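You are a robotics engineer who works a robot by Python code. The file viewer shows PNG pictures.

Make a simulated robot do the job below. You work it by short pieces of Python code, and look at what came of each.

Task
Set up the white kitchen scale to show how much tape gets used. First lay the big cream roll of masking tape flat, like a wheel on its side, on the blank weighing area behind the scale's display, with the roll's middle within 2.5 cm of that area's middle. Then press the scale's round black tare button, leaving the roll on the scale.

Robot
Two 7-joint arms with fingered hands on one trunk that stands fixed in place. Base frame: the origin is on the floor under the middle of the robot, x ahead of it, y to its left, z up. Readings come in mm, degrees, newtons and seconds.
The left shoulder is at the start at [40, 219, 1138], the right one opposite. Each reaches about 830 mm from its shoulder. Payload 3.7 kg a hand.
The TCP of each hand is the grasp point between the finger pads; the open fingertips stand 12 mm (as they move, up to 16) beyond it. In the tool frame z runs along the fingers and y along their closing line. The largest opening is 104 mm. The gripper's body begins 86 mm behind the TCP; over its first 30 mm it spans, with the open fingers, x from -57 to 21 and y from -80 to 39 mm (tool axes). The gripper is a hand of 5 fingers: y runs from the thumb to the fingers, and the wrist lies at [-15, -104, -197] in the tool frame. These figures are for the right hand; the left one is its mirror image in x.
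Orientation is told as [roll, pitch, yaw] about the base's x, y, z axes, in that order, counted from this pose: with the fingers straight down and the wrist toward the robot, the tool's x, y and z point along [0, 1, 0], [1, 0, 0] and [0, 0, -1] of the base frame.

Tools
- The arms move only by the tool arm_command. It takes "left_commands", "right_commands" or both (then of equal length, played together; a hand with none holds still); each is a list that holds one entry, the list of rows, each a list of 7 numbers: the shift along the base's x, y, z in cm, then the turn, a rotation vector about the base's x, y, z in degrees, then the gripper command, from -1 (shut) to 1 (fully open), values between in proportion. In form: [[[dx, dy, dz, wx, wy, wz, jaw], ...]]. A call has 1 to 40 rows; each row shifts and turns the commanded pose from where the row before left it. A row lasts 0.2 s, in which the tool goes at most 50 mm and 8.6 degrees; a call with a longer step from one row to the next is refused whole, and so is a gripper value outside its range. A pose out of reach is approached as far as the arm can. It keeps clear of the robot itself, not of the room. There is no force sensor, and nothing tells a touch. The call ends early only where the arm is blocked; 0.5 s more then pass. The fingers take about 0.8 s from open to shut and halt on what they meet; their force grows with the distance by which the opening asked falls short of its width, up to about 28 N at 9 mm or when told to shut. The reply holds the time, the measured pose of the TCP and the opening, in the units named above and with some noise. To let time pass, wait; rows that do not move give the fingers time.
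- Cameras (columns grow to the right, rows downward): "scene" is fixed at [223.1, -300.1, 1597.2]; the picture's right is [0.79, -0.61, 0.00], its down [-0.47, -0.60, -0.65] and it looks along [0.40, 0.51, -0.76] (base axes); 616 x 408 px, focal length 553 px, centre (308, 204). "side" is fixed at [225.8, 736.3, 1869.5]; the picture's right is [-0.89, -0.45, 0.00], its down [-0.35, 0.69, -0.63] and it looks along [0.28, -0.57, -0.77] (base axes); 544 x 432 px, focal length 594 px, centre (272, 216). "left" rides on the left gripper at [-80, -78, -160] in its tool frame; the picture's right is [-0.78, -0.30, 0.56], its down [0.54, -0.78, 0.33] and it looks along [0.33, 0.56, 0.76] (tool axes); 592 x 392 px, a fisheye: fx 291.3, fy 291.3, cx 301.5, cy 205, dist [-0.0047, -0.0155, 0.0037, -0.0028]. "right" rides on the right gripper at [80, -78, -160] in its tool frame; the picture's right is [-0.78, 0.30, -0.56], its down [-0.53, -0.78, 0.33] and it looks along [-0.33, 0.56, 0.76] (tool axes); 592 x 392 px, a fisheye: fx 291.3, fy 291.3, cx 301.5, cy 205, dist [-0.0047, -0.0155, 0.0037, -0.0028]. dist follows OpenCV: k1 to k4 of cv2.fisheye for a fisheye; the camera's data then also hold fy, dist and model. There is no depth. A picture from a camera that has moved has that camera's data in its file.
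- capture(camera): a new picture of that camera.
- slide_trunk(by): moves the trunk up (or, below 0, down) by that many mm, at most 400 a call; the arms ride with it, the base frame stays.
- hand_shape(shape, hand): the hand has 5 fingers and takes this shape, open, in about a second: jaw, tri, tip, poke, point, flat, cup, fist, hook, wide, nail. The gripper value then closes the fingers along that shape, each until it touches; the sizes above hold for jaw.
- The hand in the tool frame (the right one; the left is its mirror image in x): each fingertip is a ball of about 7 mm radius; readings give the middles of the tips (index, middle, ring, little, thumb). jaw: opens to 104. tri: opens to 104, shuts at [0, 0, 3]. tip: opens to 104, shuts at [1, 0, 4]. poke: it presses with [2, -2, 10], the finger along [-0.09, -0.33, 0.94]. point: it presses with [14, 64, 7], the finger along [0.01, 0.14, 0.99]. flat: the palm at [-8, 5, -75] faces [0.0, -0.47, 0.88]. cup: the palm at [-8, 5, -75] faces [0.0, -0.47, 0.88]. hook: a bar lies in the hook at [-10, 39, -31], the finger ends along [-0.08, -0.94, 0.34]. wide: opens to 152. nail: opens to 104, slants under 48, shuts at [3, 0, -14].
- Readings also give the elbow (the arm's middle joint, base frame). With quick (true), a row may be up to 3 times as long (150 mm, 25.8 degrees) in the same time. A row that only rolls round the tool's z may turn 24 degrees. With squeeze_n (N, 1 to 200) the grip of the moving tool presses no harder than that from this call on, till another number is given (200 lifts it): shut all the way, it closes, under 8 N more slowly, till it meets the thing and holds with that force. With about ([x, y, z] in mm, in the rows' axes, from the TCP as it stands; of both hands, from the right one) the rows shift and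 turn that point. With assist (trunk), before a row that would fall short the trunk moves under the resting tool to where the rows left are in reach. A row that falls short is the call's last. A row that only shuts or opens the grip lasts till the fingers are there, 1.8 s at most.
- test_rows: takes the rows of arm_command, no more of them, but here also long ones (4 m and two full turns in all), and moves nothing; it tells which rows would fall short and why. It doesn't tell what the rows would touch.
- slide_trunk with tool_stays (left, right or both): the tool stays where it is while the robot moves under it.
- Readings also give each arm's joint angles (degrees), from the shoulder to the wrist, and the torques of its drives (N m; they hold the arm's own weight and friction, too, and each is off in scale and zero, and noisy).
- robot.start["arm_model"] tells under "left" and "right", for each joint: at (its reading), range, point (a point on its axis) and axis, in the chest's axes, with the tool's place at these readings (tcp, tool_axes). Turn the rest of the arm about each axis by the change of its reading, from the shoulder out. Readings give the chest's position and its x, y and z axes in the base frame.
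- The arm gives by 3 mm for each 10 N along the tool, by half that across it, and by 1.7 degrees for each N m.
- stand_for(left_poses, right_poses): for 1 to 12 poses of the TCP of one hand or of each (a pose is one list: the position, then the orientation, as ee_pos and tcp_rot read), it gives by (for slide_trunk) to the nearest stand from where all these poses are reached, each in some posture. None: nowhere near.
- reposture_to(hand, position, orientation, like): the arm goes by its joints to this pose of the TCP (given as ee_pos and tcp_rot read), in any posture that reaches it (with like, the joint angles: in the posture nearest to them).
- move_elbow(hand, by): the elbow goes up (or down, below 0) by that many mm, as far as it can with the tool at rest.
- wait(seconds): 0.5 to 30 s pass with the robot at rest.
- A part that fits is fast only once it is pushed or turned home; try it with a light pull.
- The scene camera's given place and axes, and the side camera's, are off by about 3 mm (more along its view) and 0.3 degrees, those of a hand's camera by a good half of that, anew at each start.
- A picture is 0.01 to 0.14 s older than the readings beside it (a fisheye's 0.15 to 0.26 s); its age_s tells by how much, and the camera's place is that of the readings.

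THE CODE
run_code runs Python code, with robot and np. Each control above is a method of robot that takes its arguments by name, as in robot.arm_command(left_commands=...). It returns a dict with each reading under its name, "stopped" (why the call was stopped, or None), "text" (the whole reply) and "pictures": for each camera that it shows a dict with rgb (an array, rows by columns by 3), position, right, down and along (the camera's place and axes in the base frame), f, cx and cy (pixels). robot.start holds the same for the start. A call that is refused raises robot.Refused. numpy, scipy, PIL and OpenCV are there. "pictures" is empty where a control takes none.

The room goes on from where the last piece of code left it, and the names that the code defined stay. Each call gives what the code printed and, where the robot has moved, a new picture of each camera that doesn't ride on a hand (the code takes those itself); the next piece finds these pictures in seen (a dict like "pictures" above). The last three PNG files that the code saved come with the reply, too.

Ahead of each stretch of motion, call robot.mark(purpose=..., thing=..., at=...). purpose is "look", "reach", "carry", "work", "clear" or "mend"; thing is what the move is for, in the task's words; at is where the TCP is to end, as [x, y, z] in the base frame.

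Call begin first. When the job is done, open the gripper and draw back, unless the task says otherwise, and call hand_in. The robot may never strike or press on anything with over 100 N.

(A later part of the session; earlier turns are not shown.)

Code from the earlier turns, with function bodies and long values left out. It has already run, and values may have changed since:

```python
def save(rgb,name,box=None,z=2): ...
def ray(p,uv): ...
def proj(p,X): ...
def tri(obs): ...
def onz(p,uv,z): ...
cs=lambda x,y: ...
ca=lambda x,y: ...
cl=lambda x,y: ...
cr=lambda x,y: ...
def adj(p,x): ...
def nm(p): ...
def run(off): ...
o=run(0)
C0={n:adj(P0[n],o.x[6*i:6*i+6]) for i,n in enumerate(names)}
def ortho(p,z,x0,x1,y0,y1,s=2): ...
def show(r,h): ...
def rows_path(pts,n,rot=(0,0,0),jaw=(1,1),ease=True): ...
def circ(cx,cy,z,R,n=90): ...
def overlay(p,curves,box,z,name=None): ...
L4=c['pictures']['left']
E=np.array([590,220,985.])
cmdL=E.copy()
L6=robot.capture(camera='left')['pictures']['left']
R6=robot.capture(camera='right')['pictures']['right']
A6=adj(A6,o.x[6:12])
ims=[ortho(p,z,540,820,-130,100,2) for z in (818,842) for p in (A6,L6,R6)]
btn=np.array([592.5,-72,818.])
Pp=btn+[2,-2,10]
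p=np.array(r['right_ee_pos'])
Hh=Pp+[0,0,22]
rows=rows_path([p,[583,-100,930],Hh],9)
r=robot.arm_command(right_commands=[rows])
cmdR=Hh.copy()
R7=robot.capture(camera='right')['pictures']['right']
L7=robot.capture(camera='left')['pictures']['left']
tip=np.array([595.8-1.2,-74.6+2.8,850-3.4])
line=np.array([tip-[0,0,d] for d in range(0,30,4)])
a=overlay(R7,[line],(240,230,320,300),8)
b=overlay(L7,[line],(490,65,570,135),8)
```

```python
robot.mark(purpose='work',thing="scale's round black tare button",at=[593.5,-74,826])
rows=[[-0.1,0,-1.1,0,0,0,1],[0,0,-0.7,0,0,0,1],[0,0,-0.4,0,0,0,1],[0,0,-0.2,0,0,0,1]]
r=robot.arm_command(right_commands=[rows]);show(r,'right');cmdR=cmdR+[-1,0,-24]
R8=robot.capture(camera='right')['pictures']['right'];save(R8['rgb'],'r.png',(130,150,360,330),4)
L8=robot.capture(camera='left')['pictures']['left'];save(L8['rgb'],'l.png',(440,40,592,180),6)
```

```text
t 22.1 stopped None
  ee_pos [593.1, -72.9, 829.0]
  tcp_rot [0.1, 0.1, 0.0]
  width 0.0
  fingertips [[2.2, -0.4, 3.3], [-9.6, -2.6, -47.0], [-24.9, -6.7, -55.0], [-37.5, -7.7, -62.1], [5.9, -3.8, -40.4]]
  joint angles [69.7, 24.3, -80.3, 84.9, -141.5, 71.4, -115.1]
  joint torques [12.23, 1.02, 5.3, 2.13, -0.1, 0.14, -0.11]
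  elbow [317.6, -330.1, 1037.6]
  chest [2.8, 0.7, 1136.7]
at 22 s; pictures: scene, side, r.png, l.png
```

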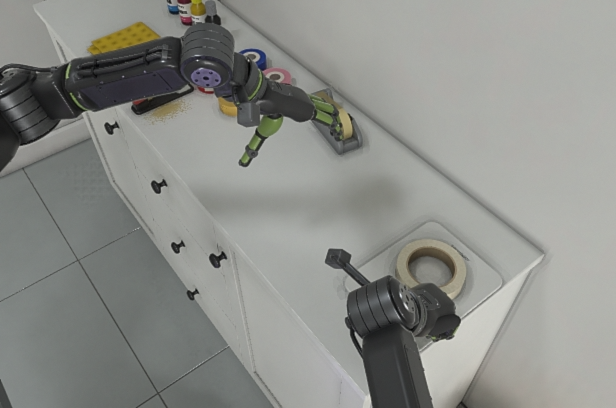

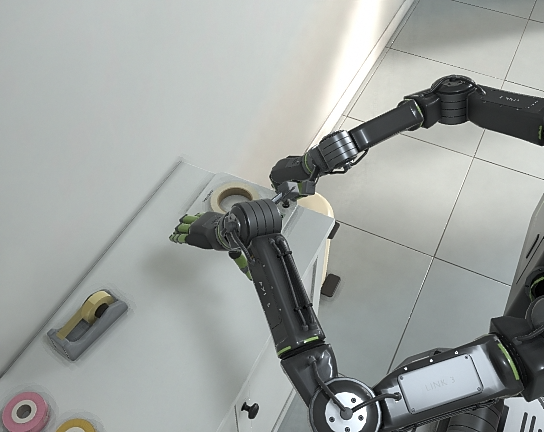

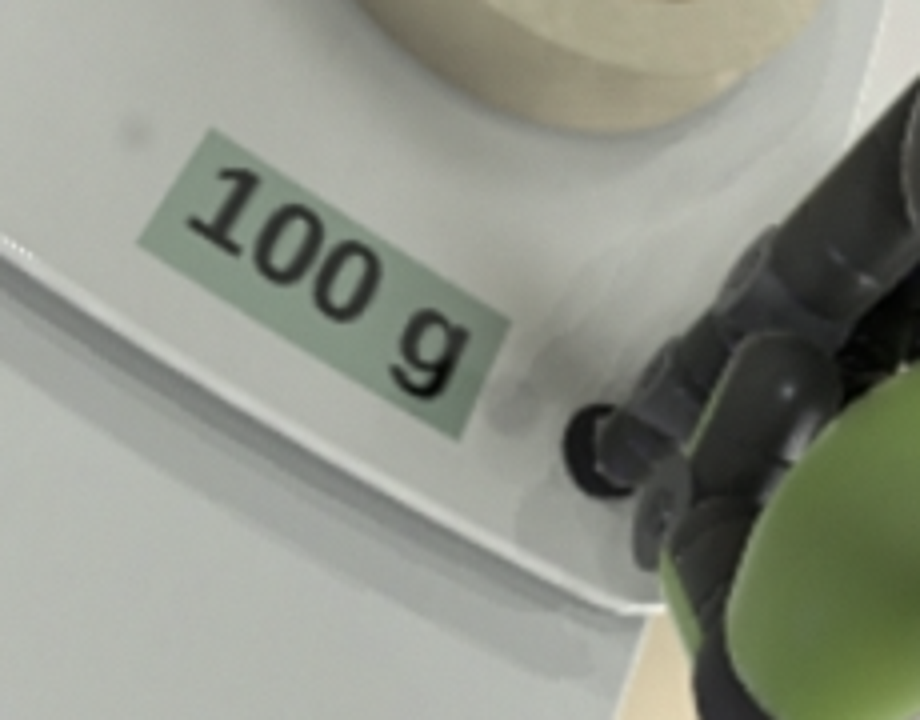

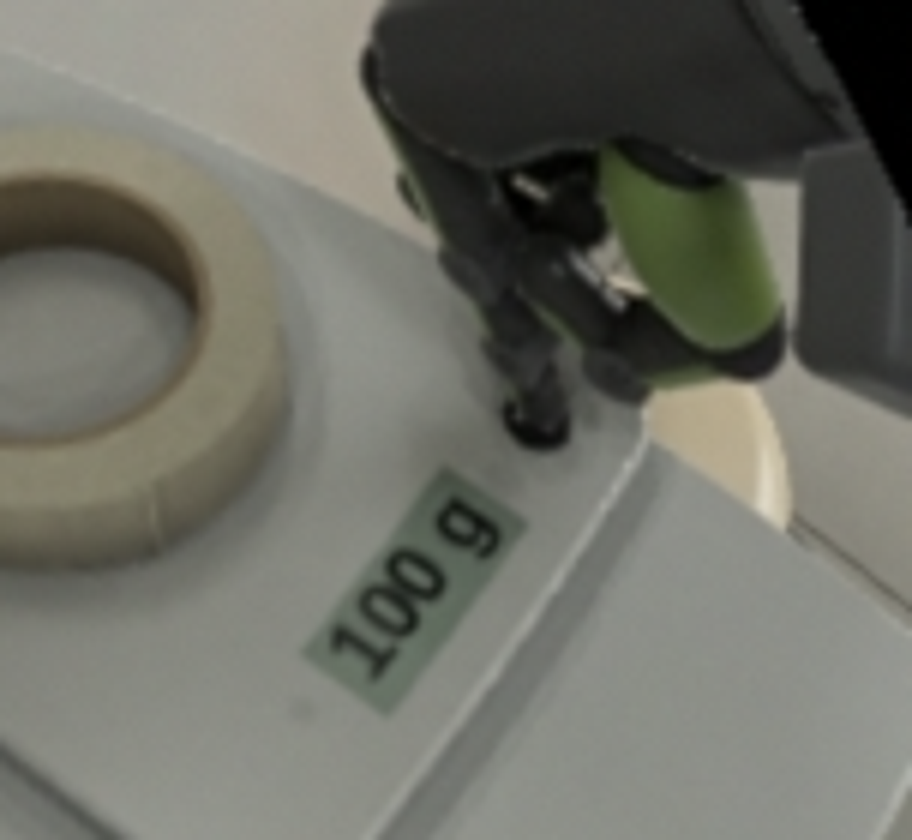

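```python
r=robot.arm_command(right_commands=[[[0,0,-0.25,0,0,0,1]]]);show(r,'right');cmdR=cmdR+[0,0,-2.5]
R8=robot.capture(camera='right')['pictures']['right'];save(R8['rgb'],'r.png',(130,150,360,330),4)
```

```text
t 22.8 stopped None
  ee_pos [593.5, -73.0, 828.8]
  tcp_rot [0.1, -0.1, 0.1]
  width 0.0
  fingertips [[2.5, -2.0, 1.6], [-9.6, -2.6, -47.0], [-24.9, -6.7, -55.0], [-37.5, -7.7, -62.1], [5.9, -3.8, -40.4]]
  joint angles [69.7, 24.1, -80.3, 84.6, -141.6, 71.2, -115.1]
  joint torques [11.16, 0.46, 4.51, 2.11, 0.02, -0.02, -0.02]
  elbow [317.6, -330.1, 1037.6]
  chest [2.3, 2.1, 1136.1]
at 23 s; pictures: scene, side, r.png
```

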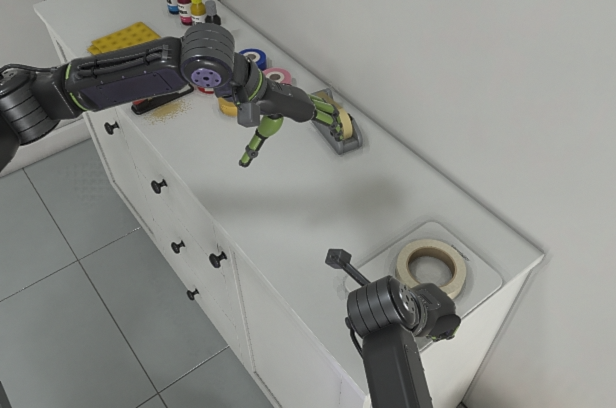

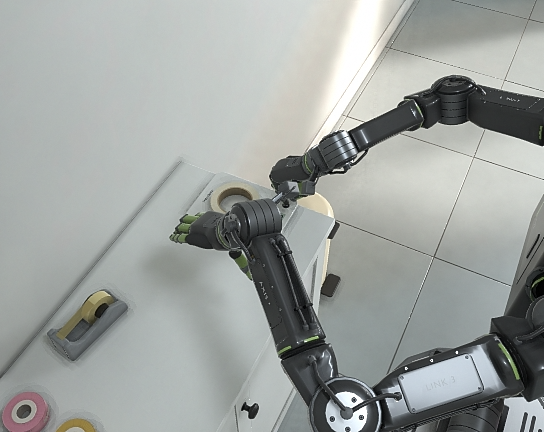

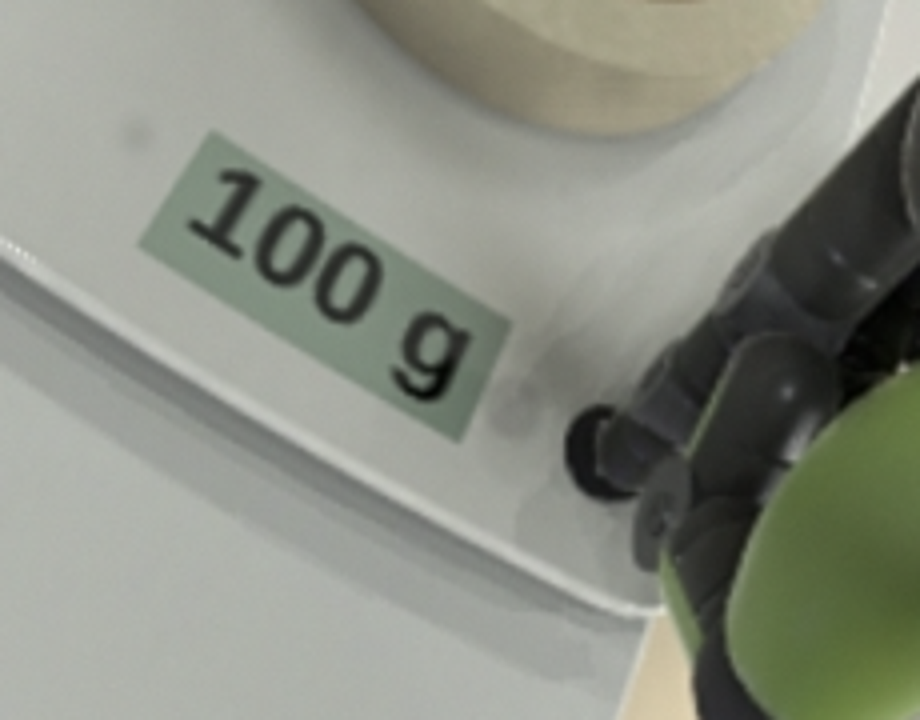

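```python
robot.mark(purpose='clear',thing="scale's round black tare button",at=[593.5,-74,853])
r=robot.arm_command(right_commands=[[[0,0,1.2,0,0,0,1],[0,0,1.8,0,0,0,1]]]);show(r,'right');cmdR=cmdR+[0,0,30]
R9=robot.capture(camera='right')['pictures']['right'];save(R9['rgb'],'r.png',(130,150,360,330),4)
```

```text
t 23.7 stopped None
  ee_pos [593.6, -74.8, 854.9]
  tcp_rot [-0.1, -0.1, -0.1]
  width 0.0
  fingertips [[2.6, -0.5, 3.5], [-9.6, -2.6, -47.0], [-24.9, -6.7, -55.0], [-37.5, -7.7, -62.1], [5.9, -3.8, -40.4]]
  joint angles [72.3, 24.7, -79.4, 86.3, -139.1, 74.0, -115.9]
  joint torques [14.76, 0.11, 7.43, 3.02, -0.31, -0.28, -0.06]
  elbow [325.9, -334.4, 1051.7]
  chest [2.1, 0.9, 1137.4]
at 24 s; pictures: scene, side, r.png
```

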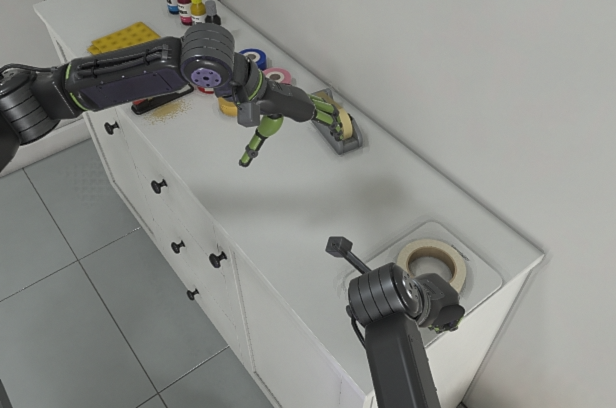

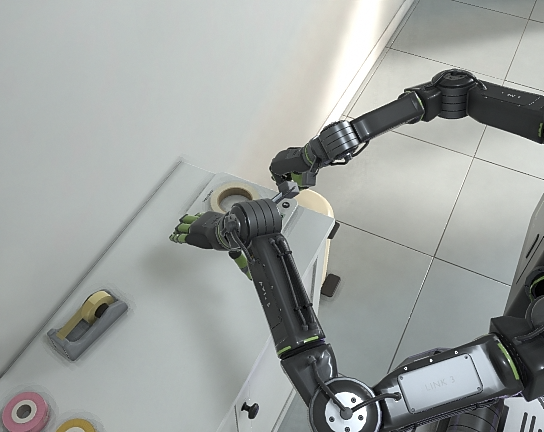

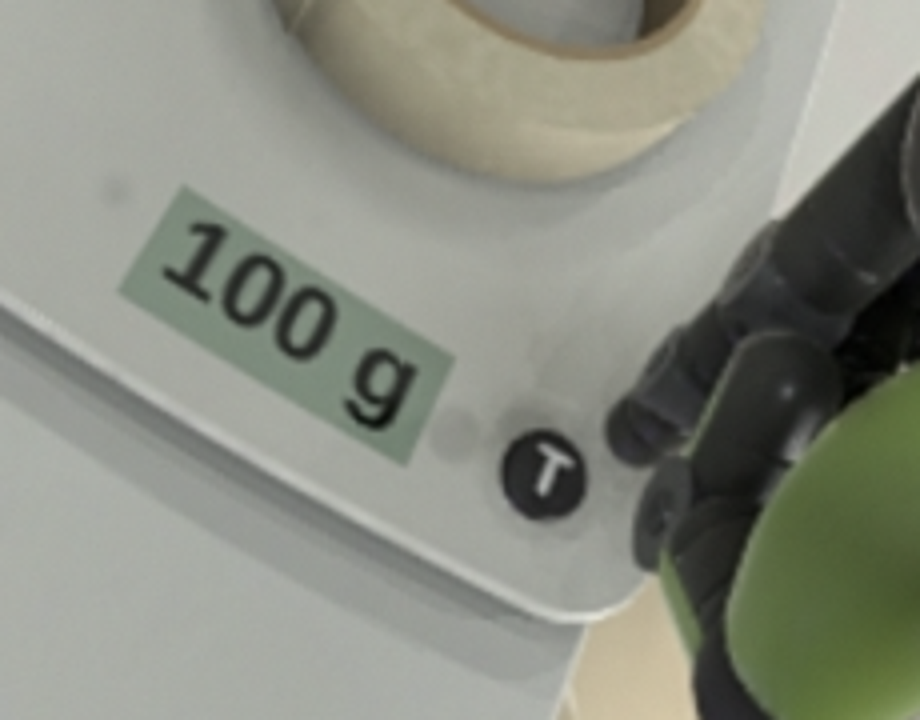

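```python
r=robot.wait(seconds=1.5);print(r['time_s'])
R9=robot.capture(camera='right')['pictures']['right'];save(R9['rgb'],'r.png',(130,150,360,330),4)
```

```text
25.2
at 25 s; pictures: scene, side, r.png
```

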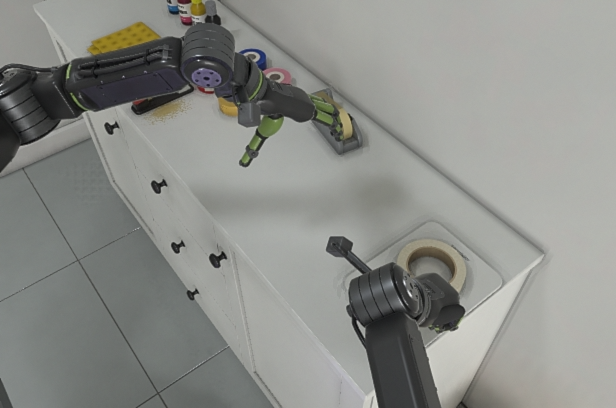

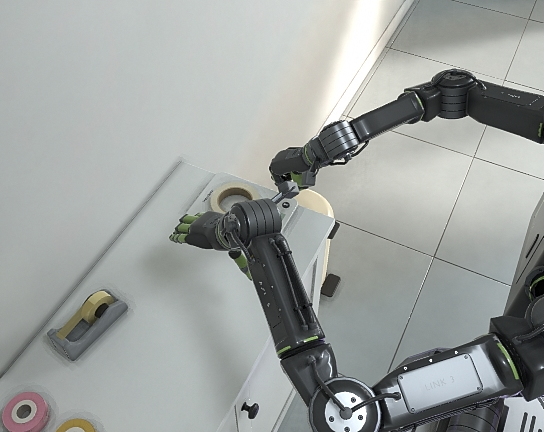

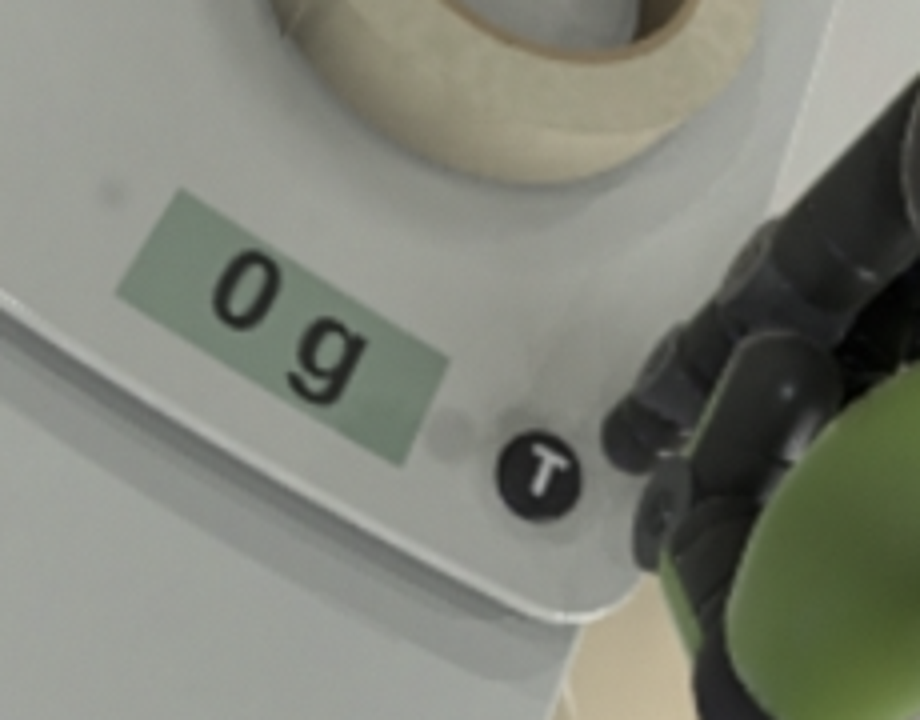

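```python
Er=np.array([545,-170,990.])
robot.mark(purpose='clear',thing="scale's round black tare button",at=[float(a) for a in Er])
r=robot.arm_command(right_commands=[rows_path([cmdR,cmdR+[-8,-15,55],Er],6)])
r=robot.hand_shape(shape='jaw',hand='right');show(r,'right')
Rf=robot.capture(camera='right')['pictures']['right'];Lf=robot.capture(camera='left')['pictures']['left']
Sf=adj(robot.capture(camera='scene')['pictures']['scene'],o.x[:6])
ims=[ortho(p,z,540,820,-130,100,2) for z in (818,842) for p in (Sf,Lf,Rf)]
save(np.vstack([np.hstack(ims[:3]),np.hstack(ims[3:])]),'b.png',z=1)
```

```text
t 27.8 stopped None
  ee_pos [545.0, -170.6, 990.4]
  tcp_rot [0.0, -0.1, 0.0]
  width 96.9
  fingertips [[5.6, 57.1, 3.5], [-11.0, 53.2, 4.8], [-27.2, 50.9, 2.3], [-43.5, 47.7, -15.2], [-0.8, -56.7, 1.9]]
  joint angles [83.1, 43.3, -71.0, 105.1, -123.0, 85.7, -122.3]
  joint torques [12.67, 1.5, 7.83, 1.75, -0.44, -0.31, 0.01]
  elbow [283.0, -423.1, 1117.9]
  chest [3.2, 0.9, 1136.3]
at 28 s; pictures: scene, side, b.png
```

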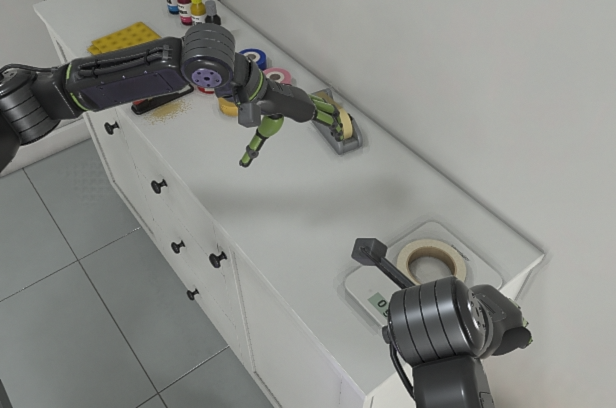

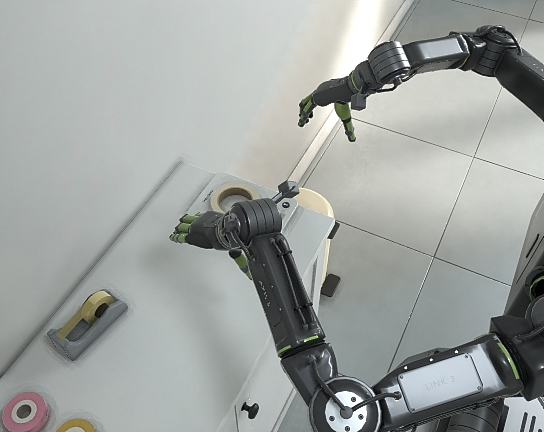

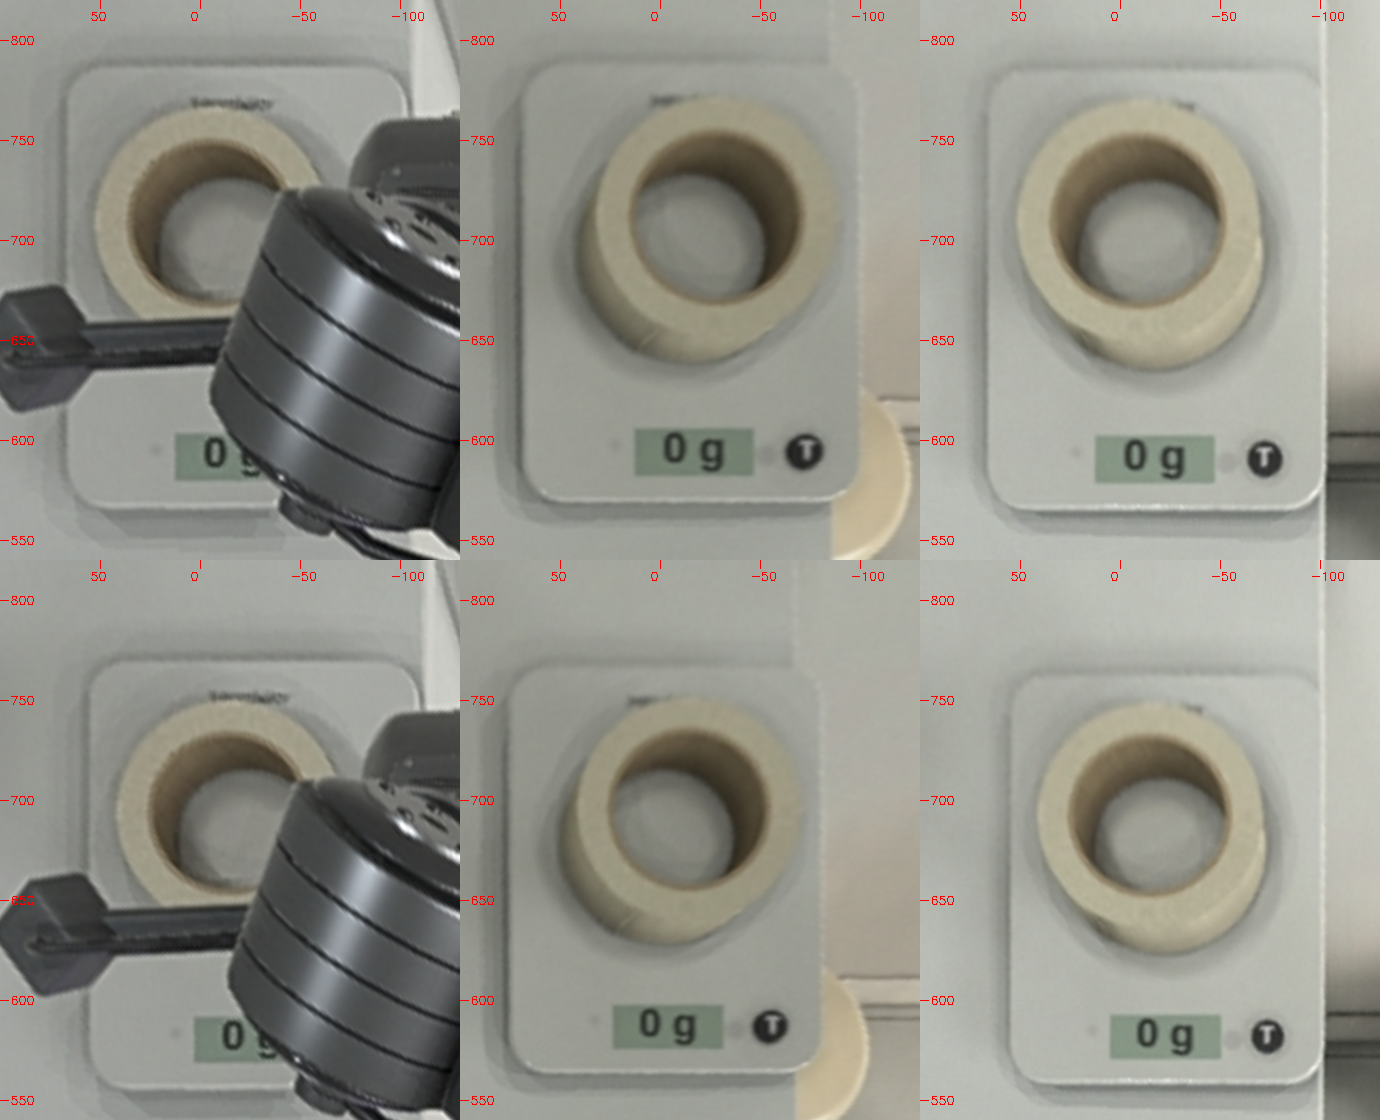

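Request:
hand_in()

```text
Handed in.
```

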